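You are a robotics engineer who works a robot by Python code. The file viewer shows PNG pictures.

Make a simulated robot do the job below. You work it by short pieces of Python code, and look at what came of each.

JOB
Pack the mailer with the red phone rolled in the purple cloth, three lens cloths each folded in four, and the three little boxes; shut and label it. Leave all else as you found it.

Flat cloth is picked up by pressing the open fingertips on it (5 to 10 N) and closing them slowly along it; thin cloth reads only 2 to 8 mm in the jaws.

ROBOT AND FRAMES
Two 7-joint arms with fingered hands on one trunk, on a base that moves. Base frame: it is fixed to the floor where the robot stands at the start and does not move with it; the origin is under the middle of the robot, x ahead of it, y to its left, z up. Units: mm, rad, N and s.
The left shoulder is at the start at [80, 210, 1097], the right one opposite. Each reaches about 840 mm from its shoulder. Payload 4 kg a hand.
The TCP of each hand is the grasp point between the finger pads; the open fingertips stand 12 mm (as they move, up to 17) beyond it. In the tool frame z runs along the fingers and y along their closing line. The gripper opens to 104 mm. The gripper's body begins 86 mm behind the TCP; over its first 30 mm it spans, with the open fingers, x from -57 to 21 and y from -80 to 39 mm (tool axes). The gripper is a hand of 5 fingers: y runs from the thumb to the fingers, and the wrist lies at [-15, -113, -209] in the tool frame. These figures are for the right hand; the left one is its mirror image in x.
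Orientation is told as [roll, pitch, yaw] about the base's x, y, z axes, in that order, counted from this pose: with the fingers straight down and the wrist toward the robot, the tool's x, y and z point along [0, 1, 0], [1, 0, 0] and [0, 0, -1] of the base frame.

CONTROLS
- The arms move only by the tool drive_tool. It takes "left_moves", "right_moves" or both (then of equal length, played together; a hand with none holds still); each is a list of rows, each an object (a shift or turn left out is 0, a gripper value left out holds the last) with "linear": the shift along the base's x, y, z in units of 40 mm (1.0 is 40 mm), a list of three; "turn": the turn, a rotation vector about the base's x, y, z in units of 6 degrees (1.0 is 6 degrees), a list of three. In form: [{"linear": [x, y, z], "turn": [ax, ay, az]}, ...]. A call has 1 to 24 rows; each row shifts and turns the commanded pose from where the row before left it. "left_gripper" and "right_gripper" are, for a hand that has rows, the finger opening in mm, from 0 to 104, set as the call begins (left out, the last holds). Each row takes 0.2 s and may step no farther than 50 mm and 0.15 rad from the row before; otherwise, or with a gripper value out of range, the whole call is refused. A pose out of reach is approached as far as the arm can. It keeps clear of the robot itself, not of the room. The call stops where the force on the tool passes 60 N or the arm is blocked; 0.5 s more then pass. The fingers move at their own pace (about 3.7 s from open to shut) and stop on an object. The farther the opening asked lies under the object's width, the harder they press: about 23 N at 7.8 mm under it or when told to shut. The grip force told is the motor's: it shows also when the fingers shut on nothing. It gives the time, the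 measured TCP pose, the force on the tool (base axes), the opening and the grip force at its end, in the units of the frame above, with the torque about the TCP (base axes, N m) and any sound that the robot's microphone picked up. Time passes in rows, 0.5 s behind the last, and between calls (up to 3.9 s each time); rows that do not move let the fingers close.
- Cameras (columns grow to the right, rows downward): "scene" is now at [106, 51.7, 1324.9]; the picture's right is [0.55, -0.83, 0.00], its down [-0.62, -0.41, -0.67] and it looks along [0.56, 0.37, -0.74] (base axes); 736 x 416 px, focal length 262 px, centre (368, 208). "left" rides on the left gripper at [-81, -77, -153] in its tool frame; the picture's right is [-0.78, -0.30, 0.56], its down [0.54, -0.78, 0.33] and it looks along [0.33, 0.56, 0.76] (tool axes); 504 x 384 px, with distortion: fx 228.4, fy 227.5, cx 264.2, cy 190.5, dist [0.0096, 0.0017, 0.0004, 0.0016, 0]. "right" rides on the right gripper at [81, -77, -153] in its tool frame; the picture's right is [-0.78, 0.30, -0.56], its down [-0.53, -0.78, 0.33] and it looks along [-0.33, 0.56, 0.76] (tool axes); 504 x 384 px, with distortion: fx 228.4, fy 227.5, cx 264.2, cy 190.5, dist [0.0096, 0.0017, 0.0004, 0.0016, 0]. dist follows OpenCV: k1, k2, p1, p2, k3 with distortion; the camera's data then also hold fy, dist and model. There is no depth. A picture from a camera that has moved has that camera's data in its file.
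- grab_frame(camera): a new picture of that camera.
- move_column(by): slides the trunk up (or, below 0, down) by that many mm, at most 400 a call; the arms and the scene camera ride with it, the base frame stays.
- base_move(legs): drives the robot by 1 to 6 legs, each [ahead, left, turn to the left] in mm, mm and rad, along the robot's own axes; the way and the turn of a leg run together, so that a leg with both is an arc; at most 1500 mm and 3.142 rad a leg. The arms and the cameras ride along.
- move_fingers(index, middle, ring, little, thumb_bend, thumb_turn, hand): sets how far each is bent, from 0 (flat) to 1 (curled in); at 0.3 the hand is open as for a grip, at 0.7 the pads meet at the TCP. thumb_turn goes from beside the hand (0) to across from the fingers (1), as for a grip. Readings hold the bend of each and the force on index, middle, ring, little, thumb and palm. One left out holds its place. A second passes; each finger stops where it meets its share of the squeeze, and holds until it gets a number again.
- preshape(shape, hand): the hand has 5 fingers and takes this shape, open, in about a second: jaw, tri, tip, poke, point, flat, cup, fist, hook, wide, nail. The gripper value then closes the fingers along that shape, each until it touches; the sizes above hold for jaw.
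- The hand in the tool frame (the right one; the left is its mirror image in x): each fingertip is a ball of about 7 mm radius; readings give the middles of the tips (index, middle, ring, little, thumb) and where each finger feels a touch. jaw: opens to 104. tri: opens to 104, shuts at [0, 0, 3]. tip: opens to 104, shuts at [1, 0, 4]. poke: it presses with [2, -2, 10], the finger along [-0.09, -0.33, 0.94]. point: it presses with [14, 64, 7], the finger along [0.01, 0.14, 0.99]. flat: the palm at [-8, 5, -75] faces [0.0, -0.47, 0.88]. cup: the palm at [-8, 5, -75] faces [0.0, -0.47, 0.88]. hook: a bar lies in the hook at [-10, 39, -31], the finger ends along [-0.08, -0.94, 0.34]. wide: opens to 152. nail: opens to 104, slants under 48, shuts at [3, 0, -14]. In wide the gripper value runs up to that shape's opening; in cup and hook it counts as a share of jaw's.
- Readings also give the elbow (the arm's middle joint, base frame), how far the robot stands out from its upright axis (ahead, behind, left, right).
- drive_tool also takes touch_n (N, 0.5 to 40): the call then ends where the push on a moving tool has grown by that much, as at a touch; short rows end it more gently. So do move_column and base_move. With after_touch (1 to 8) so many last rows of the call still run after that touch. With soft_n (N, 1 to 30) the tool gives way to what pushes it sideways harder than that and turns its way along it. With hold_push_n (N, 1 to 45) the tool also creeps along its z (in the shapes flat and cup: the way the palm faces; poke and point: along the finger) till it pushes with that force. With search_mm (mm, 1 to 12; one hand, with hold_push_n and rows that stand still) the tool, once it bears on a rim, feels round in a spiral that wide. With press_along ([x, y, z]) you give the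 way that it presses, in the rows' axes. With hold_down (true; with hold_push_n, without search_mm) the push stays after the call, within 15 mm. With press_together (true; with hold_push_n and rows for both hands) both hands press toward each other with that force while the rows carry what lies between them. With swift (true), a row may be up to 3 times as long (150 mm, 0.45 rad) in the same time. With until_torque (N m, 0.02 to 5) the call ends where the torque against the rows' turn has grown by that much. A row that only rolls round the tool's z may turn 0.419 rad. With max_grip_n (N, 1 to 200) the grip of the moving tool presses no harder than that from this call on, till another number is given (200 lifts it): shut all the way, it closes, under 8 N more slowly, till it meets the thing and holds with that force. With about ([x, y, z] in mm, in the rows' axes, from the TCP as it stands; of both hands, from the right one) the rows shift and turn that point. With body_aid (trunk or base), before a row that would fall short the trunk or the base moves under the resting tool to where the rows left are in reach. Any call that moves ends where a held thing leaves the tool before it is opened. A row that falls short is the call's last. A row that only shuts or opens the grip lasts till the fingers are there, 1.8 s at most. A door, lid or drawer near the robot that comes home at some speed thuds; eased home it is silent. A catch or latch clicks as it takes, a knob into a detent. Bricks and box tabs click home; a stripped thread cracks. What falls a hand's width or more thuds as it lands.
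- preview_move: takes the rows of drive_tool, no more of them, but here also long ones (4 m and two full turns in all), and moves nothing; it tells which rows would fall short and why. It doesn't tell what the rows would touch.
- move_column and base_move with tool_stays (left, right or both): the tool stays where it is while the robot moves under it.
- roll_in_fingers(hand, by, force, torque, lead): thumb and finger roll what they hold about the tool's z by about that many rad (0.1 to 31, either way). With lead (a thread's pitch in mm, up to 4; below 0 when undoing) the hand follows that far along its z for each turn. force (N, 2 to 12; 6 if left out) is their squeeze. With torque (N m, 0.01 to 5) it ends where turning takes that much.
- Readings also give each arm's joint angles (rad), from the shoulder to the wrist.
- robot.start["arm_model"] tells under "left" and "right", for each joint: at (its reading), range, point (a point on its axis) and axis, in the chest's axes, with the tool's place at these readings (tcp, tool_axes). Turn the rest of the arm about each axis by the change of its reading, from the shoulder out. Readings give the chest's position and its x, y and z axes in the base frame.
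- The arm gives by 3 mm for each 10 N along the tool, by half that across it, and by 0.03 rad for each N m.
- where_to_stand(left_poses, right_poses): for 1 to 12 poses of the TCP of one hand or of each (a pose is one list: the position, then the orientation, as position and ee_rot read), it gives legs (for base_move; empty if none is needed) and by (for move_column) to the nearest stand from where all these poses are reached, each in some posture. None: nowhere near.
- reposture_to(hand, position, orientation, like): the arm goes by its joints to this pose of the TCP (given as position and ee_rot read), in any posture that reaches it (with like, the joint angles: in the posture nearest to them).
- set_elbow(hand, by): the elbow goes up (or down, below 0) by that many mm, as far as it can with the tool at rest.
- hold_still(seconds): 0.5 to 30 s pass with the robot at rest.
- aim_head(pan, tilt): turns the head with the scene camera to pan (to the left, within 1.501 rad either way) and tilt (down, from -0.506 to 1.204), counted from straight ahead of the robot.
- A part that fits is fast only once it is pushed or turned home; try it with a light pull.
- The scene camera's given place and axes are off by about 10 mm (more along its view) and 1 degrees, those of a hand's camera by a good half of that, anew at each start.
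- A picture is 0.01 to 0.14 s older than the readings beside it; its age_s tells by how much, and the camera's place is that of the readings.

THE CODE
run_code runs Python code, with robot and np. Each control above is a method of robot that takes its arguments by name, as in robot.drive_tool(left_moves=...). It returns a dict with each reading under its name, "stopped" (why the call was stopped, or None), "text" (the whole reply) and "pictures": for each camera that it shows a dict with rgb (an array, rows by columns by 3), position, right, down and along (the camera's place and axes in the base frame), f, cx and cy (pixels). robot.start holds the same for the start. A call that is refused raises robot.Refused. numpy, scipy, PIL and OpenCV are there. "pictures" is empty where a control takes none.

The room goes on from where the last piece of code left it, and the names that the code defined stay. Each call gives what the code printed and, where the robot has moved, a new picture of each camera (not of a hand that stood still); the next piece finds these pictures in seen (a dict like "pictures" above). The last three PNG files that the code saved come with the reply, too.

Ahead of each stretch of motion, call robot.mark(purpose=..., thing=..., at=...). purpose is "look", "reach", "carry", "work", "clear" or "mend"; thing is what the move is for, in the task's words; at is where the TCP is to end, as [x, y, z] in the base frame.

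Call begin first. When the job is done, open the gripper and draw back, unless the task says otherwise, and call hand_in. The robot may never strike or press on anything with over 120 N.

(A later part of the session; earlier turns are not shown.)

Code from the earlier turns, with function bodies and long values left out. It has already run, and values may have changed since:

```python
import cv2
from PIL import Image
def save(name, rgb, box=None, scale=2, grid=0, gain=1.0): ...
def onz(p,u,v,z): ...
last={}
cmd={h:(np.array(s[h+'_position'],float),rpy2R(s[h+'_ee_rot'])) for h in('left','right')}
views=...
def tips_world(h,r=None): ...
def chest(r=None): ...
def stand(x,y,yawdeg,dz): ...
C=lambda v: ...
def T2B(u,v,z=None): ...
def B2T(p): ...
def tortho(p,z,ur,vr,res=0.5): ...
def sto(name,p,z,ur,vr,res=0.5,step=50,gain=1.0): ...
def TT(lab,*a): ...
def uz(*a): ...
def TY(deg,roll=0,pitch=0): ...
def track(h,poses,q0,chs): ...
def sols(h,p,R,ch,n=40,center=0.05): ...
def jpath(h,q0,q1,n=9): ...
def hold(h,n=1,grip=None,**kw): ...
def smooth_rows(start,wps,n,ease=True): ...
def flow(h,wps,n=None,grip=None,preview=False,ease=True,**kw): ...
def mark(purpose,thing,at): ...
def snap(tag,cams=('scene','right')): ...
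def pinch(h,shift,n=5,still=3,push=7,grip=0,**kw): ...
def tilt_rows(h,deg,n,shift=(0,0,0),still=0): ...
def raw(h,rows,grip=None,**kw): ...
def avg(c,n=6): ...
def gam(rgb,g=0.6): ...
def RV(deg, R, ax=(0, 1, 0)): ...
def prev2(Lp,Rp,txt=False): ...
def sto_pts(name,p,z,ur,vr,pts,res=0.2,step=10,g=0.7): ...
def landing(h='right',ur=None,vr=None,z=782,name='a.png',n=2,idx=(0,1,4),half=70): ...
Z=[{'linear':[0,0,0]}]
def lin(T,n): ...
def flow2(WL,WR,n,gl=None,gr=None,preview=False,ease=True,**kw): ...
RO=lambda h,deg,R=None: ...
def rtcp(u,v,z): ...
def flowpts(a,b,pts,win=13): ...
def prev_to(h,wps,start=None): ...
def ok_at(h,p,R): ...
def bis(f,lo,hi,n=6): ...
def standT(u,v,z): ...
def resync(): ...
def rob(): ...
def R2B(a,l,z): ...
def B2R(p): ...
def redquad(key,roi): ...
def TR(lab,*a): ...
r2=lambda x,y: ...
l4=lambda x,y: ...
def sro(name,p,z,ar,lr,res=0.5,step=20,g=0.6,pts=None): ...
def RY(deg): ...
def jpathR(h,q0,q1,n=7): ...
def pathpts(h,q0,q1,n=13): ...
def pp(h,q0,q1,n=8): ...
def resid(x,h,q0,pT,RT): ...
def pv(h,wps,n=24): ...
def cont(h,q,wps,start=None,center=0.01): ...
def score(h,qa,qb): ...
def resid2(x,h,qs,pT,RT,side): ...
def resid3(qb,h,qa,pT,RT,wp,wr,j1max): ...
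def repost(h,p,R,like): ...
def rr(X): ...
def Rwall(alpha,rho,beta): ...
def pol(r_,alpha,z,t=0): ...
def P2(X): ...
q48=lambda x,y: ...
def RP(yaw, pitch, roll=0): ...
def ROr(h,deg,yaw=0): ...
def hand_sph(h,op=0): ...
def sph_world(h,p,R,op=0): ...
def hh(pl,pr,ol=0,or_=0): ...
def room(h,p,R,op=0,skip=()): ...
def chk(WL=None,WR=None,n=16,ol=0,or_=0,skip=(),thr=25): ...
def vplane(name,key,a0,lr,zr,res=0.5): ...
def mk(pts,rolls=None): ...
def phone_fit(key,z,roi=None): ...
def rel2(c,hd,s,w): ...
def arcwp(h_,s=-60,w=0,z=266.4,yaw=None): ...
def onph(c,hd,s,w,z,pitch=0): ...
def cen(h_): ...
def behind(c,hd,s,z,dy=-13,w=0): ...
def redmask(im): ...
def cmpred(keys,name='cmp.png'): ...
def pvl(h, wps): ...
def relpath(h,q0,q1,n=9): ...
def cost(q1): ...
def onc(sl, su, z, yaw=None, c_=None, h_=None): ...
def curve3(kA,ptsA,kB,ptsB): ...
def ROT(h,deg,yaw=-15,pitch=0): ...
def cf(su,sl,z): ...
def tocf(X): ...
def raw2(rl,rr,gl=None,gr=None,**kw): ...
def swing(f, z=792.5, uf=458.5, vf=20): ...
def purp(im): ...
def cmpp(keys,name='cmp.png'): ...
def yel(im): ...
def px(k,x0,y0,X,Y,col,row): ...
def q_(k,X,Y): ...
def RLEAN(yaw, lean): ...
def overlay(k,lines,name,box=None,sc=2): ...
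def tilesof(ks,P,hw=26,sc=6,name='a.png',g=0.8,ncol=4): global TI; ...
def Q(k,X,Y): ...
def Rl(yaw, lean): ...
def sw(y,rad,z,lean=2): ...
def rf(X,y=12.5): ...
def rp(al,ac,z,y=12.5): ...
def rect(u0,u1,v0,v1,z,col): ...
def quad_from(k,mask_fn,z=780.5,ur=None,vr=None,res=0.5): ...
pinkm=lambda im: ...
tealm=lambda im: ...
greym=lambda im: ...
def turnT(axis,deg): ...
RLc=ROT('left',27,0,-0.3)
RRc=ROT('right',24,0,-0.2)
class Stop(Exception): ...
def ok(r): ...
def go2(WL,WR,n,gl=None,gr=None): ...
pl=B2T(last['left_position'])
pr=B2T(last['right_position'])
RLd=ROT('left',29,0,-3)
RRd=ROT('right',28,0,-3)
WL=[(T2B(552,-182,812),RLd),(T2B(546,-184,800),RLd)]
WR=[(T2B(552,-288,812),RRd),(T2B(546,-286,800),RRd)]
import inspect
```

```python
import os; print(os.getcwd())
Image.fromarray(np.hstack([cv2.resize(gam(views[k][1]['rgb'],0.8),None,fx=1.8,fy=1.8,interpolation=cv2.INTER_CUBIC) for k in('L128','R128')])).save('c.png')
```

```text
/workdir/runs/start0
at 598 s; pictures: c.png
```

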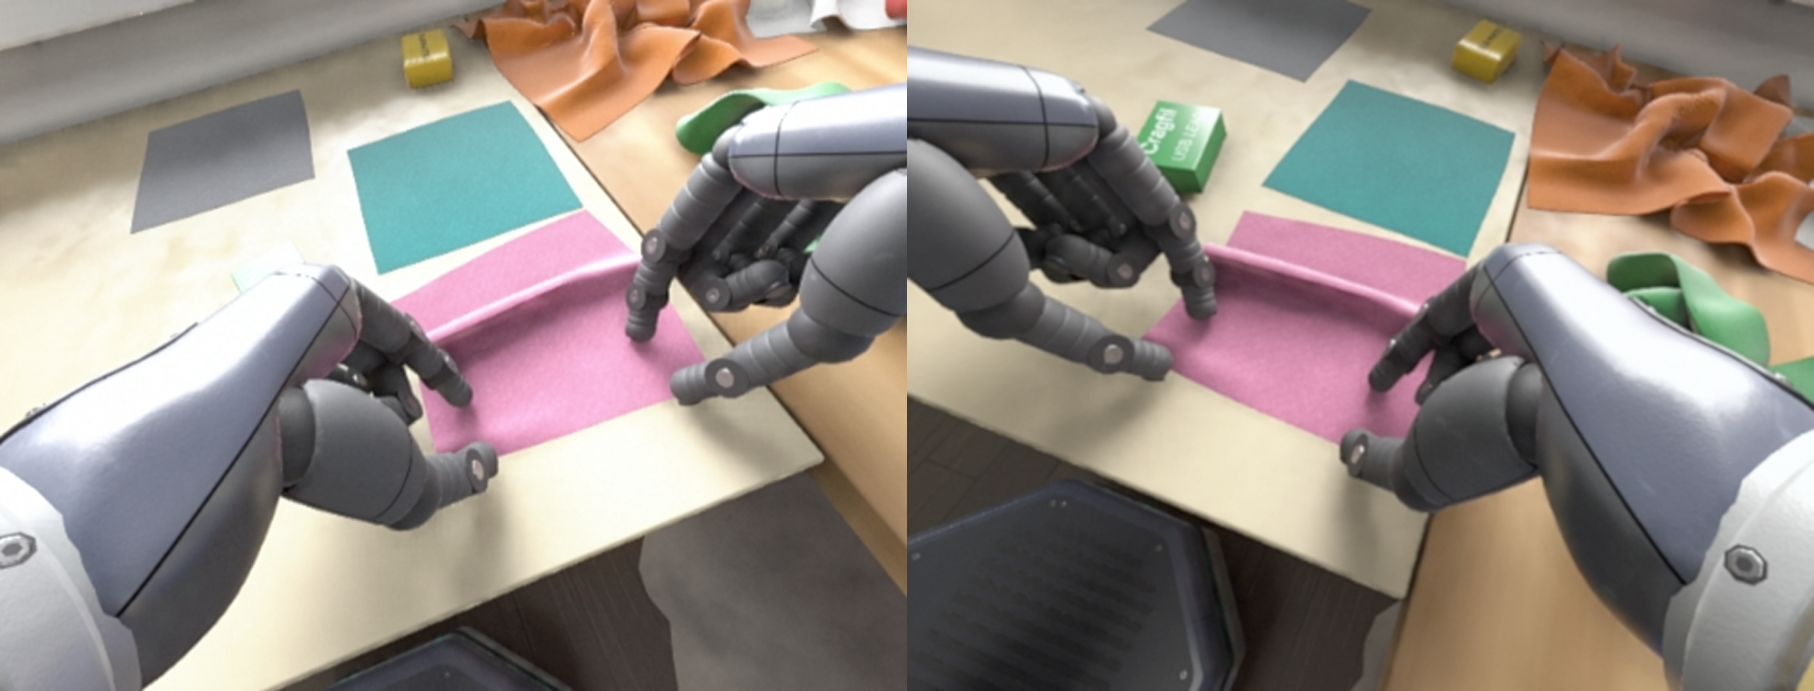

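```python
mark('mend','pink lens cloth',T2B(507,-234,792))
r=ok(raw2(lin((0,0,-3),1)+Z*2,lin((0,0,-3),1)+Z*2,hold_push_n=5,press_along=[0,0,-1]))
if not r['stopped']:
    r=ok(raw2(lin((-36,0,0),6),lin((-36,0,0),6),hold_push_n=5,press_along=[0,0,-1]))
def both(tag,n=3,sc=1.8,name='c.png'):
    for c,k in (('scene','S%d'%tag),('left','L%d'%tag),('right','R%d'%tag)):
        views[k]=(c,avg(c,n))
    Image.fromarray(np.hstack([cv2.resize(gam(views[k][1]['rgb'],0.8),None,fx=sc,fy=sc,interpolation=cv2.INTER_CUBIC) for k in('L%d'%tag,'R%d'%tag)])).save(name)
both(129)
```

```text
t 599.0 stopped: None
left pos [561.8, -122.3, 793.1] rot [-0.496, 0.049, 0.091] F [0.4, 1.7, 4.9] T [-0.09, -0.07, -0.17] open 18.6 grip 0.1 ff [3.4, 0.1, 0.0, 0.1, 0.0, 0.0] elb [212.0, 136.0, 1082.0]
right pos [572.5, -222.9, 793.2] rot [0.49, 0.066, 0.14] F [2.0, 1.2, 5.1] T [-0.22, 0.16, 0.17] open 20.2 grip 0.1 ff [4.0, 0.0, 0.1, 0.0, 0.0, 0.1] elb [262.0, -157.0, 1040.0]
  > left joints allow a turn about the tool's z of: [0.524, -1.396]
  > right joints allow a turn about the tool's z of: [0.0, -1.047]
   left T: [ 545.  -183.2  793.1] touch [[5.2, 17.4, 11.4], None, None, None, None]
   right T: [ 544.6 -284.4  793.2] touch [[-4.4, 17.5, 11.0], None, None, None, None]
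t 600.8 stopped: None
left pos [527.0, -126.9, 793.4] rot [-0.501, 0.044, 0.084] F [2.8, 0.5, 4.9] T [-0.16, -0.02, -0.24] open 18.1 grip 0.1 ff [4.7, 0.0, 0.1, 0.0, 0.0, 0.0] elb [186.0, 147.0, 1082.0]
right pos [537.1, -227.5, 793.6] rot [0.489, 0.068, 0.138] F [2.2, -0.7, 4.5] T [-0.27, 0.38, 0.22] open 18.9 grip 0.0 ff [1.9, 0.0, 0.1, 0.1, 0.0, 0.0] elb [246.0, -140.0, 1041.0]
  > left joints allow a turn about the tool's z of: [0.524, 0.0]
  > right joints allow a turn about the tool's z of: [4.014, -1.396]
   left T: [ 509.9 -184.   793.4] touch [[5.1, 18.6, 11.3], None, None, None, None]
   right T: [ 508.9 -285.1  793.6] touch [[-5.6, 16.6, 11.3], None, None, None, None]
at 601 s; pictures: scene, right, left, c.png
```

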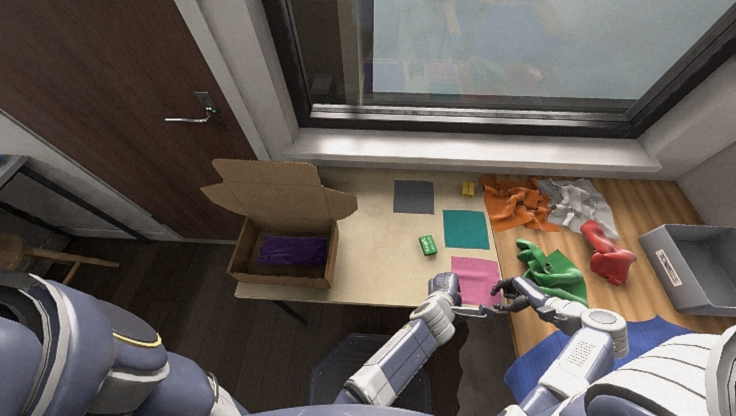

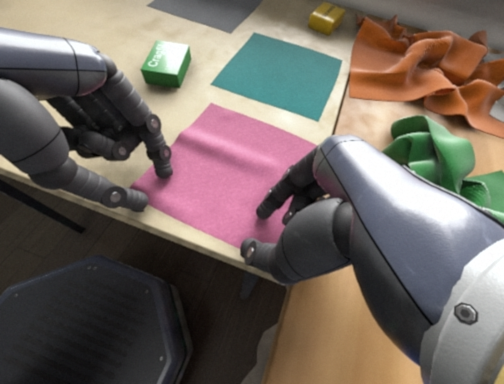

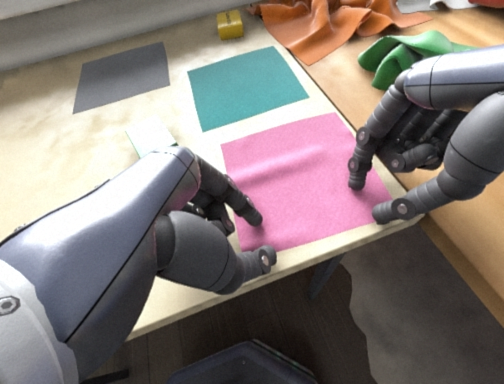

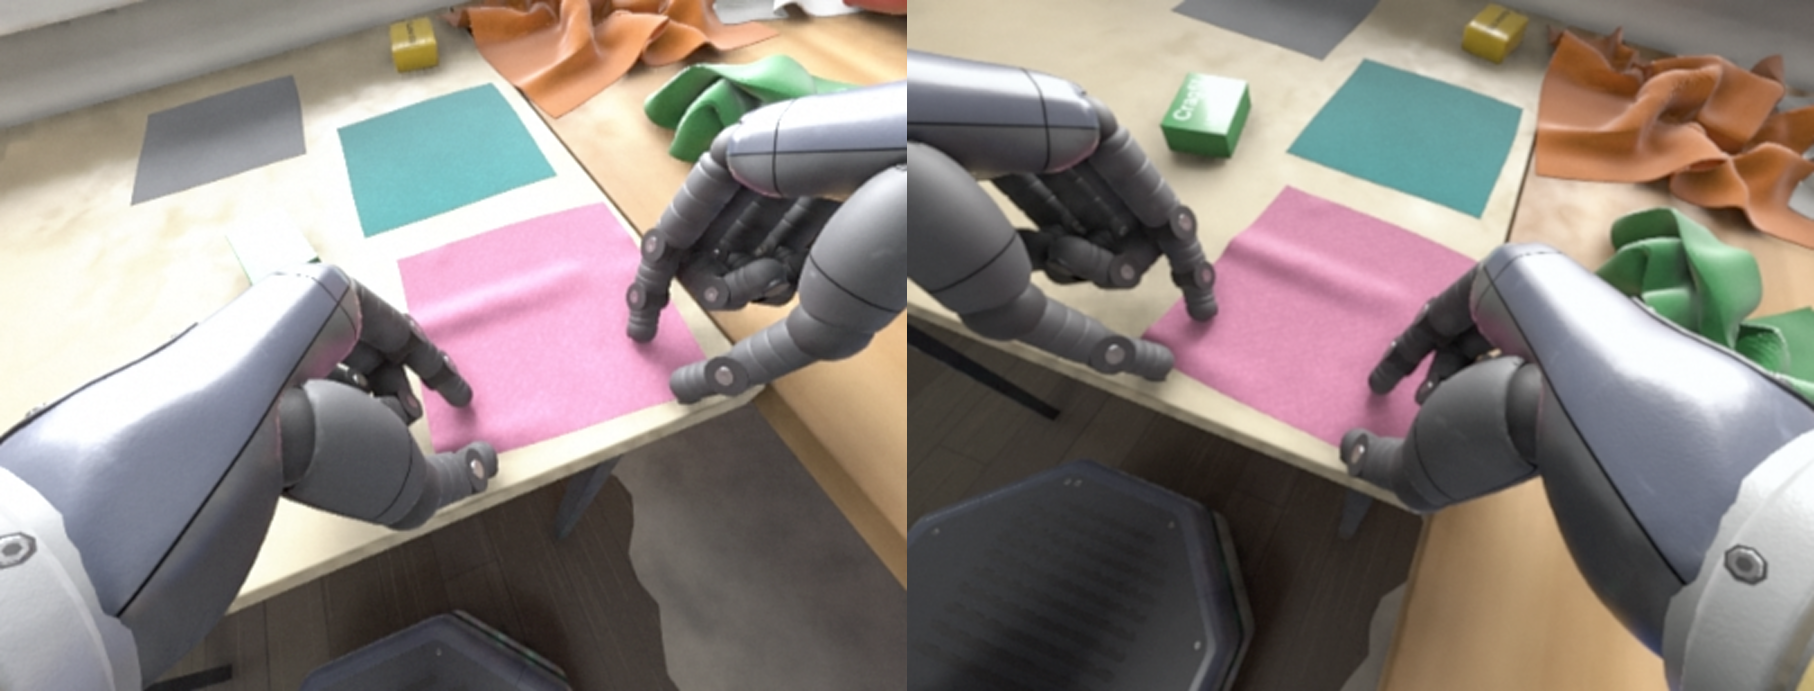

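```python
def pz(k,x,y,z=780.5): return B2T(onz(C(k),x,y,z))
s=1.8
for lab,k,x,y in [('FL','L129',398,260),('FR','L129',603,203),('NL','L129',434,452),('FL','R129',1288-907,186),('NL','R129',1140-907,337),('FR?','R129',1478-907,262)]:
    print(lab,k,pz(k,(x+.5)/s-.5,(y+.5)/s-.5))
sto('a.png',C('L129'),780.5,(470,680),(-330,-130),0.3,20)
sto('b.png',C('R129'),780.5,(470,680),(-330,-130),0.3,20)
```

```text
FL L129 [ 632.5 -177.4  780.5]
FR L129 [ 622.9 -314.1  780.5]
NL L129 [ 506.7 -163.9  780.5]
FL R129 [ 632.3 -179.9  780.5]
NL R129 [ 504.2 -164.6  780.5]
FR? R129 [ 624.4 -309.   780.5]
at 601 s; pictures: a.png, b.png
```

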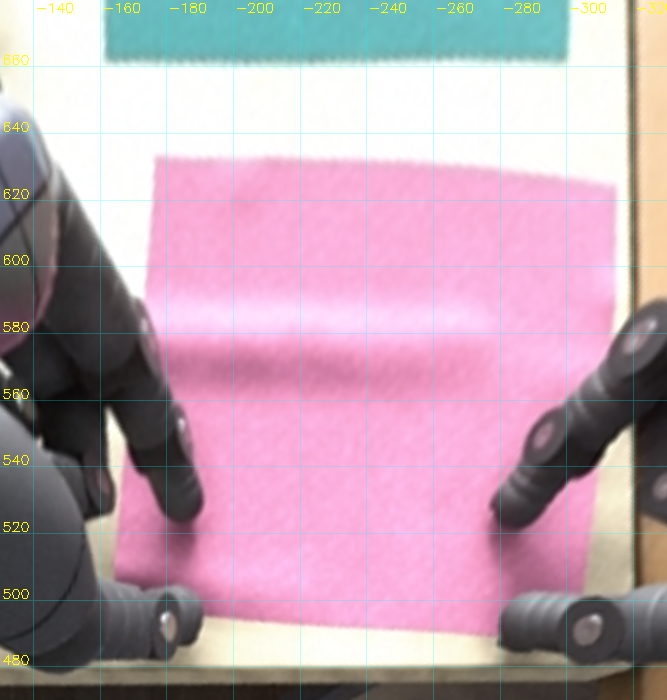

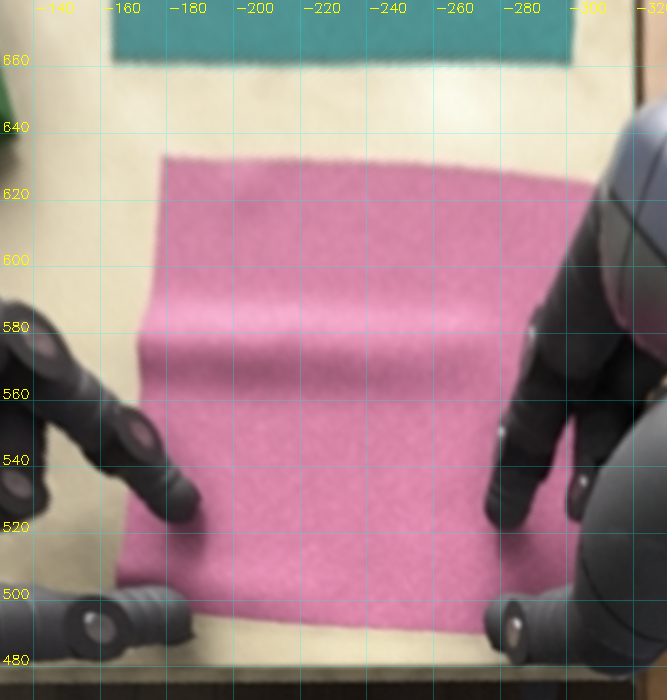

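```python
RL=ROT('left',27,-4.5,-0.3); RR=ROT('right',25,-4.5,-0.5)
pl,pr=(554.5,-184),(546,-294)
WL=[(T2B(514,-184,804),cmd['left'][1]),(T2B(pl[0]-4,pl[1],808),RL),(T2B(*pl,799),RL)]
WR=[(T2B(513,-286,804),cmd['right'][1]),(T2B(pr[0]-4,pr[1],808),RR),(T2B(*pr,799),RR)]
chk(WL,WR,8,42,42); flow2(WL,WR,8,preview=True)
mark('reach','pink lens cloth',T2B(550,-239,793))
r=go2(WL,WR,8,gl=42,gr=42)
r=ok(raw2(lin((0,0,-3),1)+Z*3,lin((0,0,-3),1)+Z*3,hold_push_n=8,press_along=[0,0,-1]))
both(130)
```

```text
hand-hand min (41, 25, 25) row 7 | tcp dist [101, 102, 107, 110, 110]
   left {'table': ((-8, 2), 0)}
   right {'table': ((-8, 2), 0), 'wood': ((-10, 12), 0)}
max step 10 mm 0.029 rad: every row is in reach
t 603.7 stopped: None
left pos [570.9, -121.5, 796.9] rot [-0.475, 0.004, 0.021] F [-1.7, -1.4, 1.4] T [0.15, -0.07, 0.15] open 41.2 grip 0.0 ff [0.0, 0.1, 0.0, 0.1, 0.1, 0.0] elb [218.0, 144.0, 1076.0]
right pos [573.8, -232.2, 797.8] rot [0.435, 0.005, 0.038] F [-0.5, -0.1, 1.9] T [-0.33, 0.2, 0.03] open 42.1 grip 0.0 ff [0.0, 0.1, 0.0, 0.0, 0.0, 0.1] elb [249.0, -135.0, 1040.0]
  > left joints allow a turn about the tool's z of: [0.524, -1.396]
  > right joints allow a turn about the tool's z of: [4.014, 0.0]
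   left T: [ 554.1 -183.4  796.9] q [1.316, -0.543, -1.778, 0.99, -0.752, -0.408, 0.942]
   right T: [ 544.9 -293.8  797.8] q [-0.36, -0.162, 1.201, 1.37, 0.944, -1.208, -0.906]
t 604.8 stopped: None
left pos [571.2, -121.6, 792.5] rot [-0.48, 0.003, 0.021] F [-1.6, 1.4, 7.8] T [-0.02, -0.09, -0.04] open 41.5 grip 0.1 ff [2.2, 0.0, 0.1, 0.0, 4.5, 0.0] elb [221.0, 142.0, 1077.0]
right pos [573.5, -232.4, 792.5] rot [0.435, 0.005, 0.037] F [0.0, -0.4, 4.8] T [-0.32, 0.26, 0.11] open 42.4 grip 0.2 ff [0.9, 0.0, 0.0, 0.0, 1.7, 0.0] elb [253.0, -133.0, 1039.0]
  > left joints allow a turn about the tool's z of: [0.349, -1.396]
  > right joints allow a turn about the tool's z of: [3.84, -2.094]
   left T: [ 554.4 -183.5  792.5] touch [[4.7, 28.6, 11.0], None, None, None, [5.5, -31.9, 10.6]]
   right T: [ 544.5 -293.9  792.5] touch [[-6.3, 28.4, 10.8], None, None, None, [-4.9, -31.7, 11.8]]
at 605 s; pictures: scene, right, left, c.png
```

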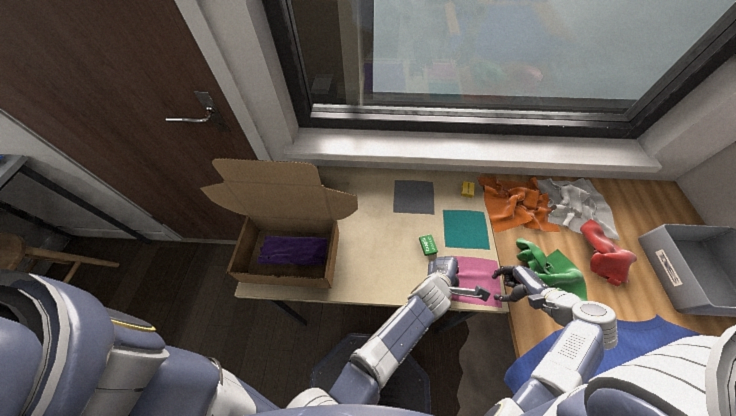

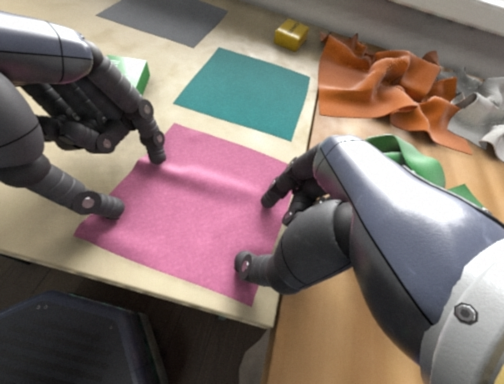

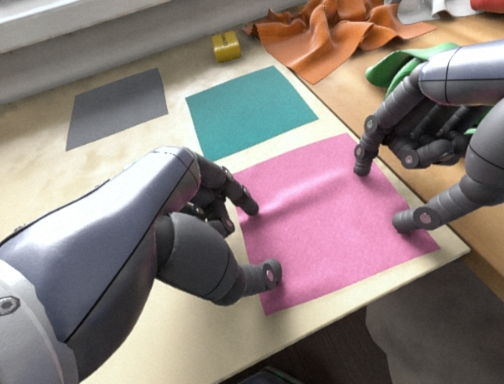

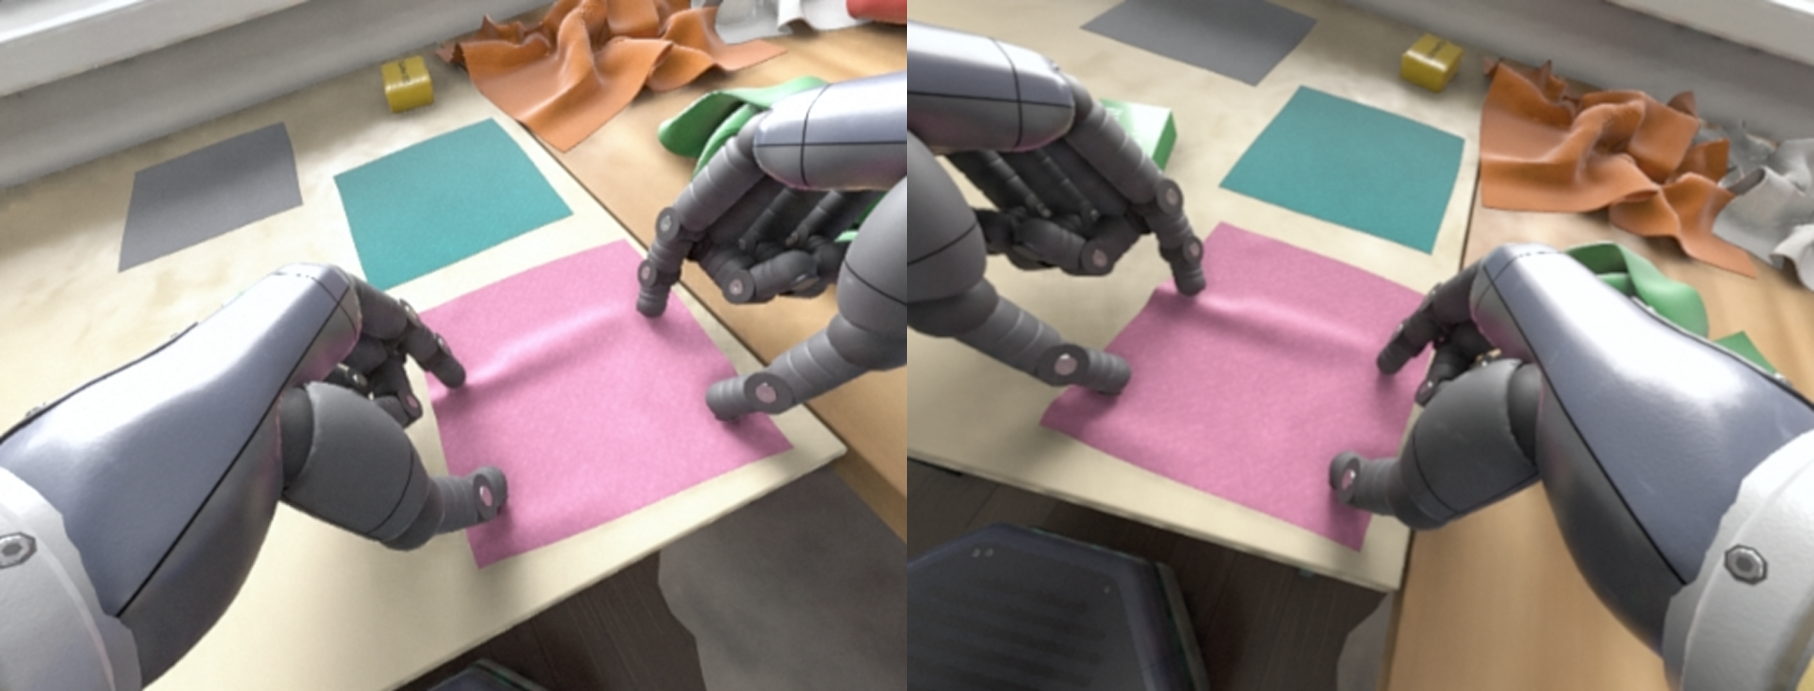

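```python
mark('work','pink lens cloth',T2B(550,-239,793))
r=ok(raw2(Z*2,Z*2,hold_push_n=9,press_along=[0,0,-1]))
r=ok(raw2(Z*9,Z*9,gl=0,gr=0,hold_push_n=9,press_along=[0,0,-1],max_grip_n=11))
both(131)
```

```text
t 605.7 stopped: None
left pos [570.8, -121.6, 792.4] rot [-0.482, 0.003, 0.021] F [-1.3, 1.9, 9.3] T [-0.07, -0.08, -0.07] open 42.1 grip 0.1 ff [2.4, 0.0, 0.1, 0.1, 6.0, 0.0] elb [221.0, 142.0, 1076.0]
right pos [573.9, -232.7, 792.6] rot [0.435, 0.002, 0.035] F [0.6, -1.0, 8.9] T [-0.3, 0.3, 0.14] open 39.4 grip 0.0 ff [4.2, 0.1, 0.0, 0.0, 2.2, 0.0] elb [254.0, -133.0, 1039.0]
  > left joints allow a turn about the tool's z of: [0.349, -1.396]
  > right joints allow a turn about the tool's z of: [3.84, -2.094]
   left T: [ 554.  -183.5  792.4] touch [[4.3, 29.9, 10.6], None, None, None, [5.1, -31.0, 11.1]]
   right T: [ 544.9 -294.3  792.6] touch [[-4.7, 29.0, 11.3], None, None, None, [-5.0, -31.5, 12.0]]
t 610.1 stopped: None
left pos [569.5, -122.2, 792.0] rot [-0.482, 0.003, 0.021] F [-1.1, -1.3, 7.6] T [0.11, 0.18, -0.05] open 0.0 grip 10.8 ff [0.1, 0.1, 0.0, 0.1, 0.1, 0.0] elb [220.0, 142.0, 1077.0]
right pos [573.1, -232.1, 792.0] rot [0.435, 0.005, 0.037] F [-2.0, -0.4, 11.9] T [-0.35, 0.46, 0.1] open 0.0 grip 11.0 ff [0.1, 0.1, 0.0, 0.0, 8.9, 0.0] elb [253.0, -133.0, 1039.0]
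  > left joints allow a turn about the tool's z of: [0.349, -1.396]
  > right joints allow a turn about the tool's z of: [3.84, -2.094]
   left T: [ 552.7 -184.   792. ] touch None
   right T: [ 544.2 -293.6  792. ] touch [None, None, None, None, [-3.8, -15.0, 11.7]]
at 610 s; pictures: scene, right, left, c.png
```

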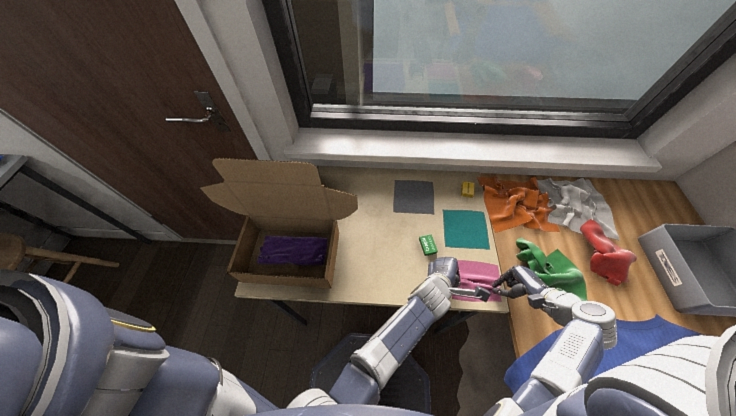

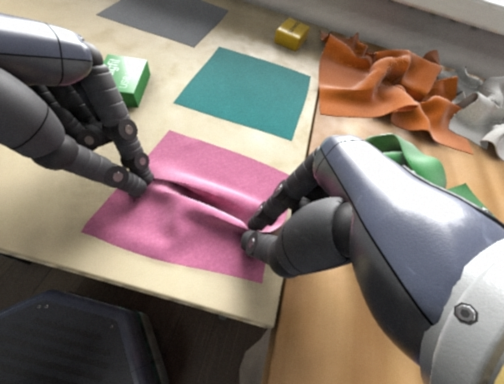

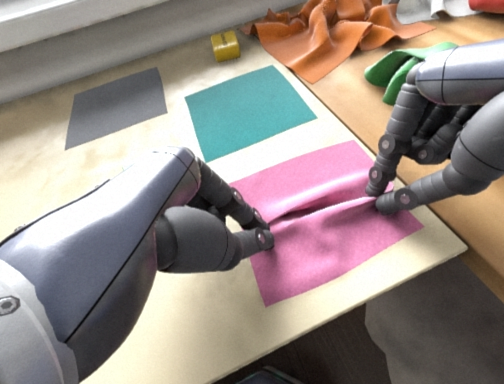

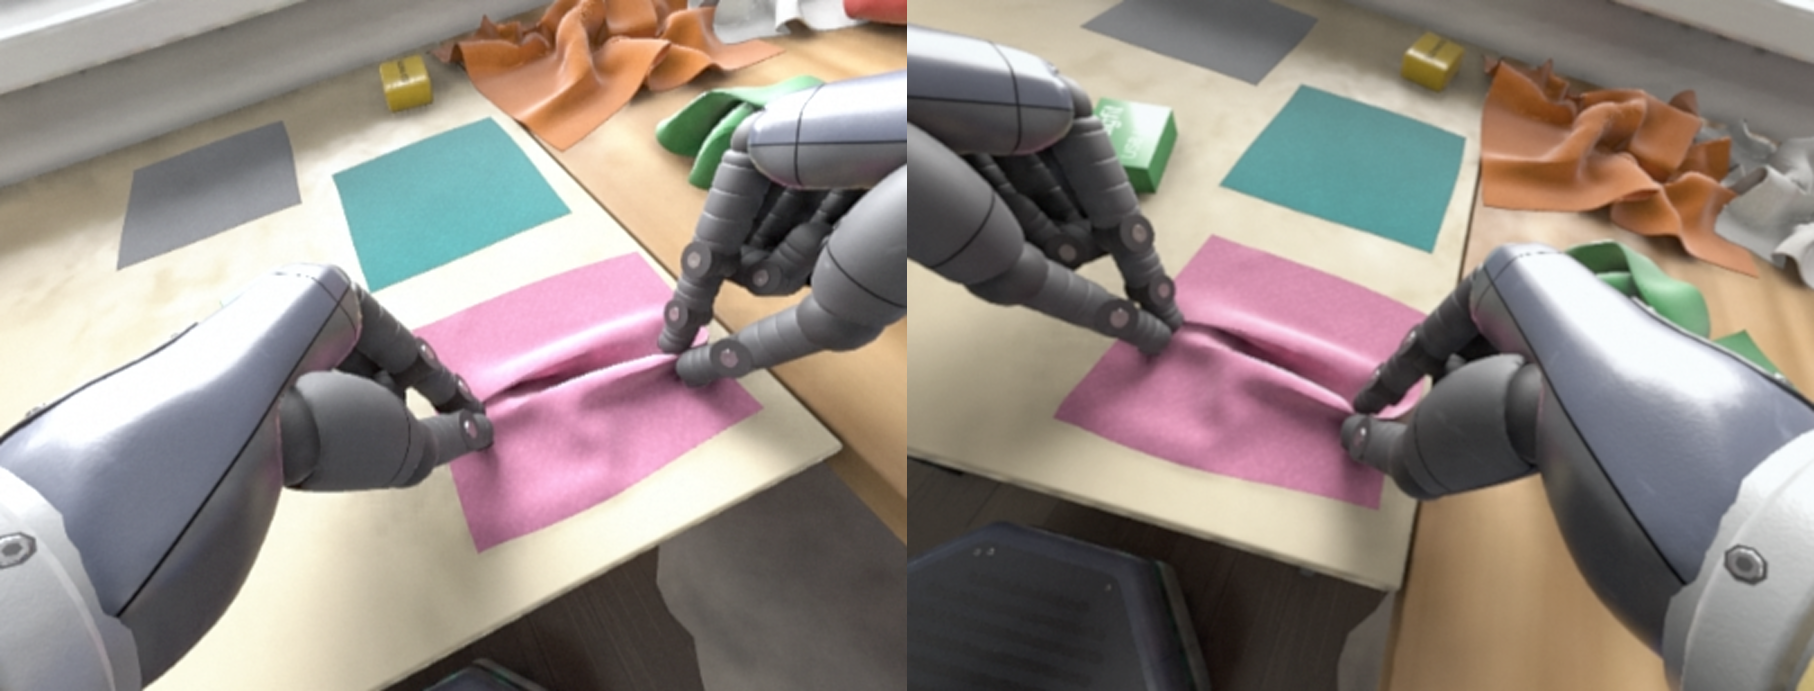

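```python
sto('a.png',C('L131'),780.5,(470,680),(-330,-130),0.3,20)
sto('b.png',C('R131'),780.5,(470,680),(-330,-130),0.3,20)
for h in cmd: print(h,last[h+'_fingertips'],last[h+'_bend'])
```

```text
left [[-2.7, 3.6, 4.1], [7.7, -1.9, -58.3], [25.1, -4.6, -65.2], [36.3, -5.3, -70.0], [-2.6, -5.0, 3.8]] [0.69, 1.0, 1.0, 1.0, 0.7, 1.0]
right [[3.4, 0.5, 3.1], [-9.4, -3.0, -58.3], [-24.8, -5.1, -65.0], [-36.4, -6.0, -70.6], [2.5, -12.7, 3.4]] [0.71, 1.0, 1.0, 1.0, 0.67, 1.0]
at 610 s; pictures: a.png, b.png
```

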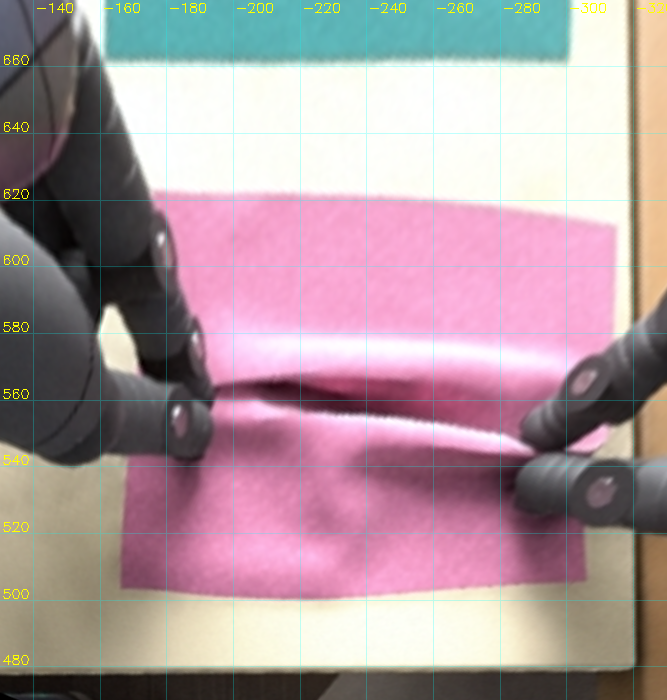

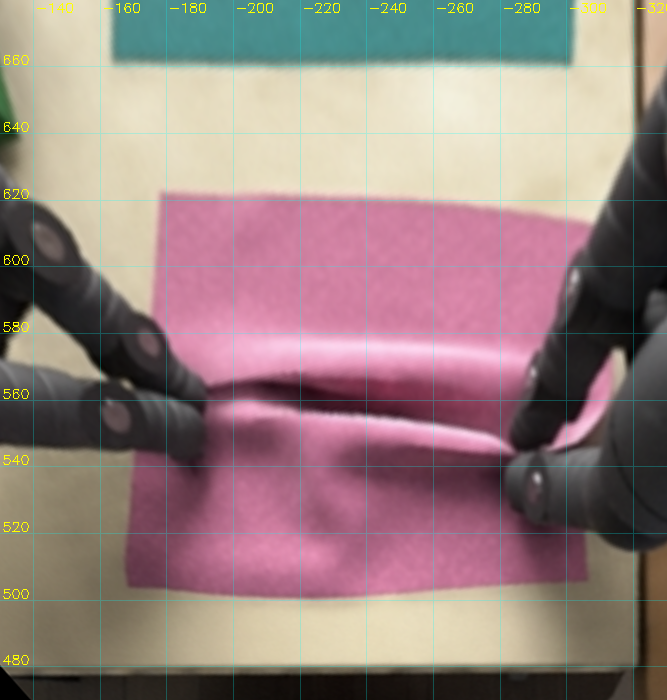

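```python
resync()
mark('work','pink lens cloth',T2B(530,-239,872))
RL=ROT('left',27,-4.5,-0.3); RR=ROT('right',25,-4.5,-0.5)
r=ok(raw2(lin((0,0,14),5),lin((0,0,14),5)))
both(132)
```

```text
t 611.6 stopped: None
left pos [570.4, -120.9, 802.0] rot [-0.476, 0.004, 0.021] F [-1.3, 0.2, 0.3] T [-0.05, -0.12, -0.12] open 0.0 grip 2.8 ff [0.0, 0.0, 0.0, 0.0, 0.1, 0.1] elb [216.0, 144.0, 1076.0]
right pos [573.5, -232.2, 802.8] rot [0.433, 0.005, 0.038] F [-1.7, 1.1, 2.3] T [-0.46, 0.09, -0.15] open 0.0 grip 4.8 ff [0.1, 0.0, 0.0, 0.0, 0.0, 0.0] elb [246.0, -136.0, 1040.0]
  > left joints allow a turn about the tool's z of: [0.524, -1.396]
  > right joints allow a turn about the tool's z of: [4.014, -2.094]
   left T: [ 553.7 -182.8  802. ] touch None
   right T: [ 544.6 -293.7  802.8] touch None
at 612 s; pictures: scene, right, left, c.png
```

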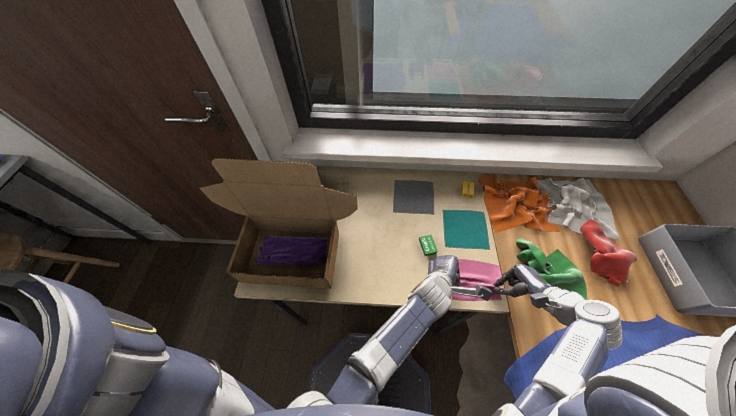

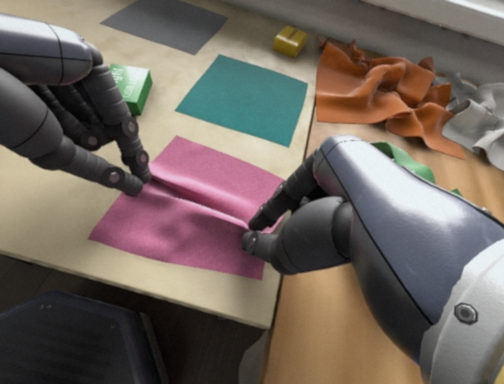

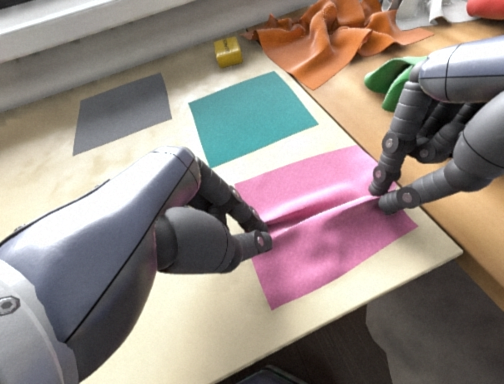

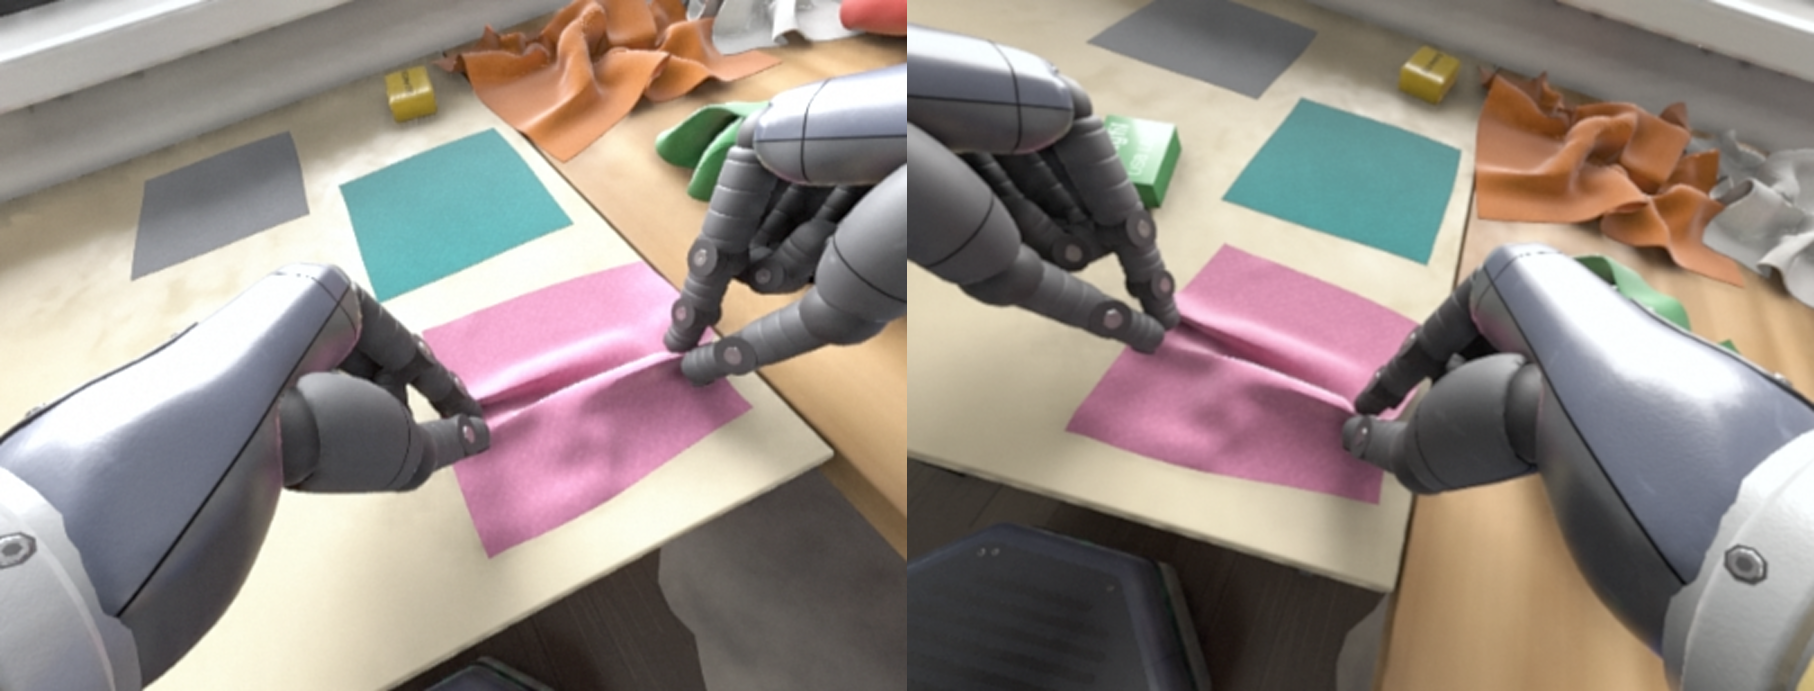

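```python
sto('a.png',C('L132'),780.5,(470,680),(-330,-130),0.3,20)
sto('b.png',C('R132'),780.5,(470,680),(-330,-130),0.3,20)
im=np.hstack([cv2.resize(gam(views['R132'][1]['rgb'],0.8)[130:250,80:220],None,fx=6,fy=6,interpolation=cv2.INTER_CUBIC),cv2.resize(gam(views['L132'][1]['rgb'],0.8)[130:250,310:450],None,fx=6,fy=6,interpolation=cv2.INTER_CUBIC)])
Image.fromarray(im).save('c.png')
for h in cmd: print(h,last[h+'_fingertips'],last[h+'_bend'])
```

```text
left [[-1.2, 5.9, 4.4], [8.4, -2.7, -57.4], [24.4, -4.7, -63.4], [36.6, -6.2, -69.6], [-2.0, -6.0, 3.9]] [0.69, 0.99, 1.0, 1.0, 0.7, 1.0]
right [[2.5, 0.8, 2.7], [-9.4, -3.0, -58.3], [-25.0, -4.9, -64.8], [-37.8, -4.6, -70.0], [0.9, -12.7, 4.5]] [0.7, 1.0, 1.0, 1.0, 0.69, 1.0]
at 612 s; pictures: a.png, b.png, c.png
```

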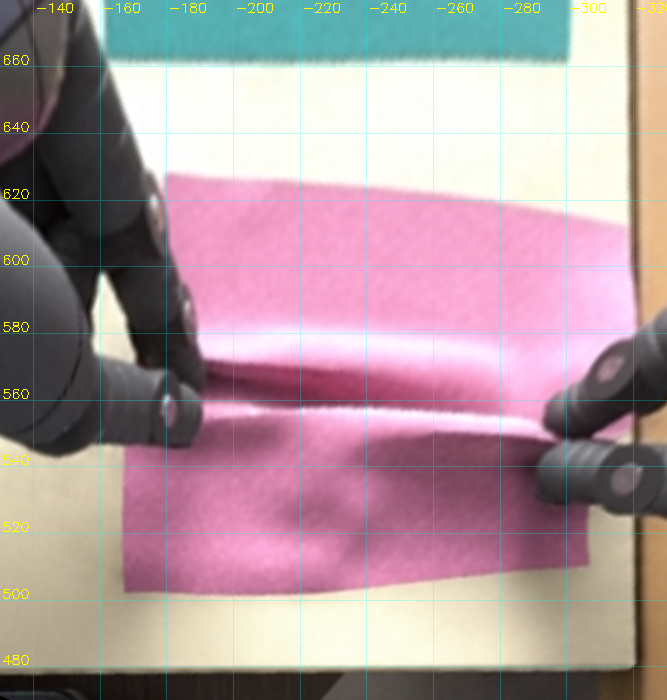

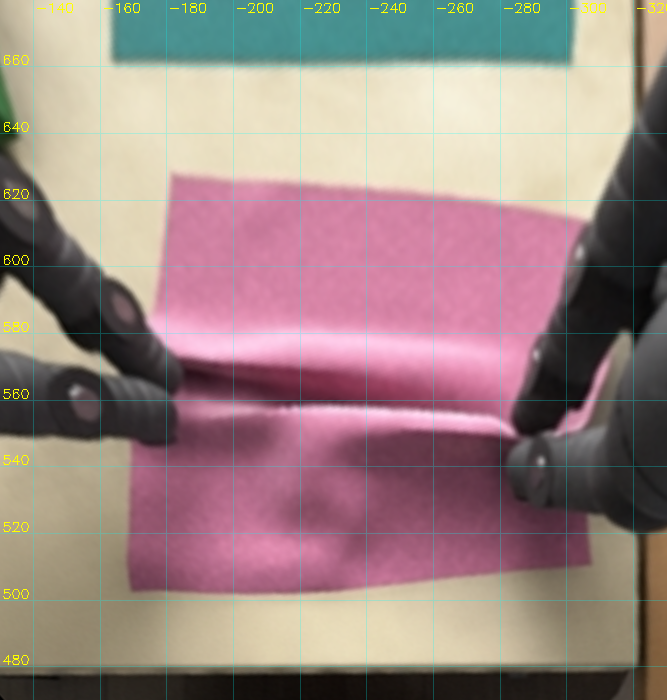

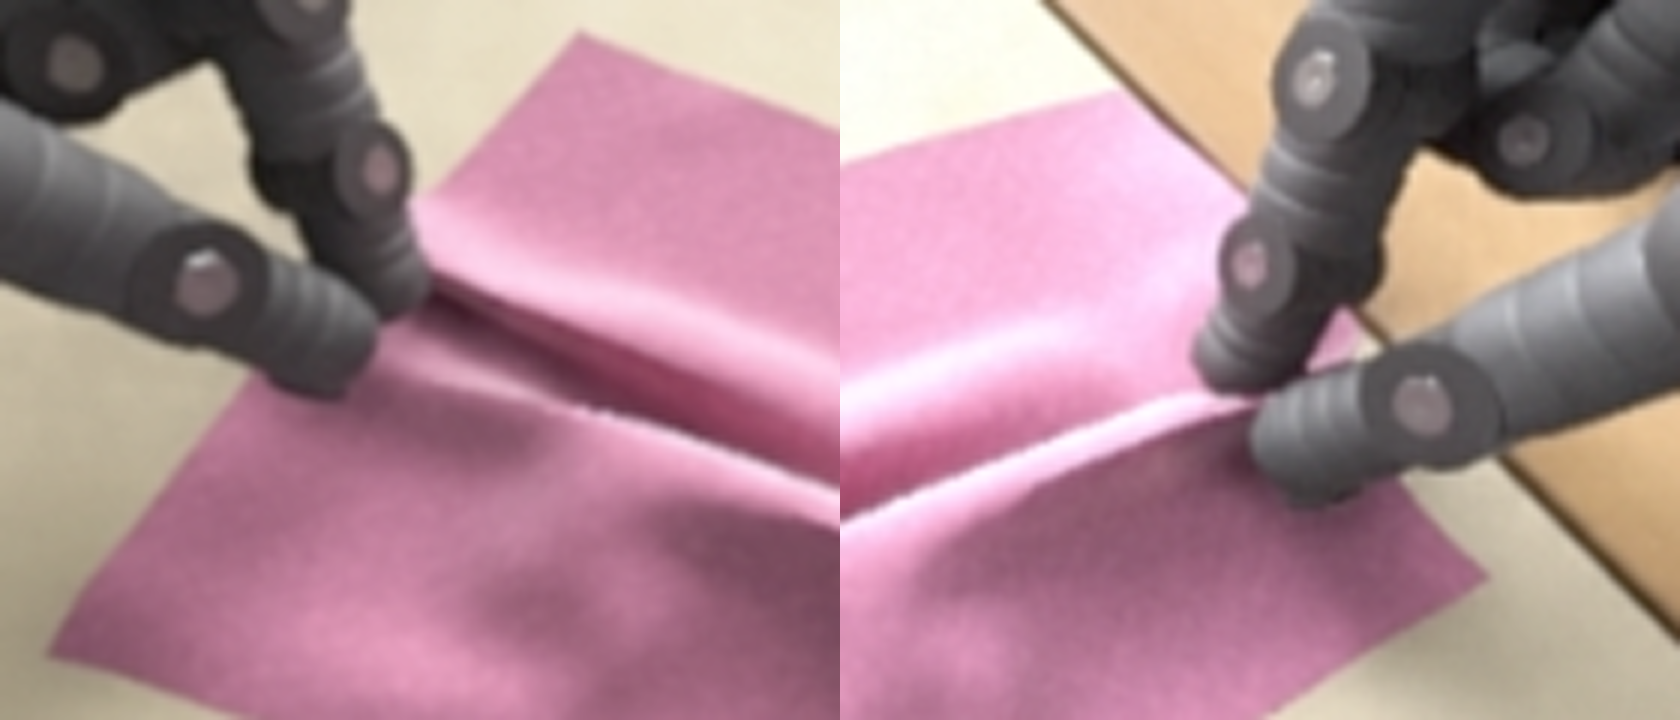

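```python
def HR(h,yaw,pitch,roll=0):
    # yaw in T, pitch forward, roll outward about the finger direction's heading
    return ROT(h,roll,yaw,pitch)
vc=0
for pitch in (30,40):
  for yw,ro in ((0,25),(15,10),(20,0),(20,10),(30,0),(30,10)):
    pl=(T2B(470,vc+57,789),HR('left',-yw,pitch,ro)); pr=(T2B(470,vc-57,789),HR('right',yw,pitch,ro))
    print(pitch,yw,ro,hh(pl,pr,32,32),'tbl',room('left',*pl,0)['table'],'wristL',B2T(pl[0]+pl[1]@np.array([15,-113,-209.])))
```

```text
30 0 25 (-11, 25, 25) tbl (-5, 2) wristL [267.6 123.2 895.5]
30 15 10 (8, 25, 25) tbl (0, 1) wristL [284.  144.5 909. ]
30 20 0 (2, 25, 25) tbl (2, 1) wristL [285.  140.3 913.5]
30 20 10 (35, 25, 25) tbl (0, 1) wristL [292.3 160.4 909. ]
30 30 0 (57, 7, 7) tbl (2, 1) wristL [302.3 171.2 913.5]
30 30 10 (69, 6, 6) tbl (0, 1) wristL [312.9 189.7 909. ]
40 0 25 (-34, 25, 25) tbl (-4, 2) wristL [249.1 107.6 861.9]
40 15 10 (6, 25, 25) tbl (1, 1) wristL [264.4 143.1 872.5]
40 20 0 (11, 25, 25) tbl (3, 1) wristL [267.5 146.6 876.5]
40 20 10 (36, 25, 25) tbl (1, 1) wristL [272.7 160.7 872.5]
40 30 0 (64, 6, 6) tbl (3, 1) wristL [286.2 180.4 876.5]
40 30 10 (72, 0, 0) tbl (1, 1) wristL [293.7 193.4 872.5]
at 612 s; pictures: none, as the robot has not moved
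```

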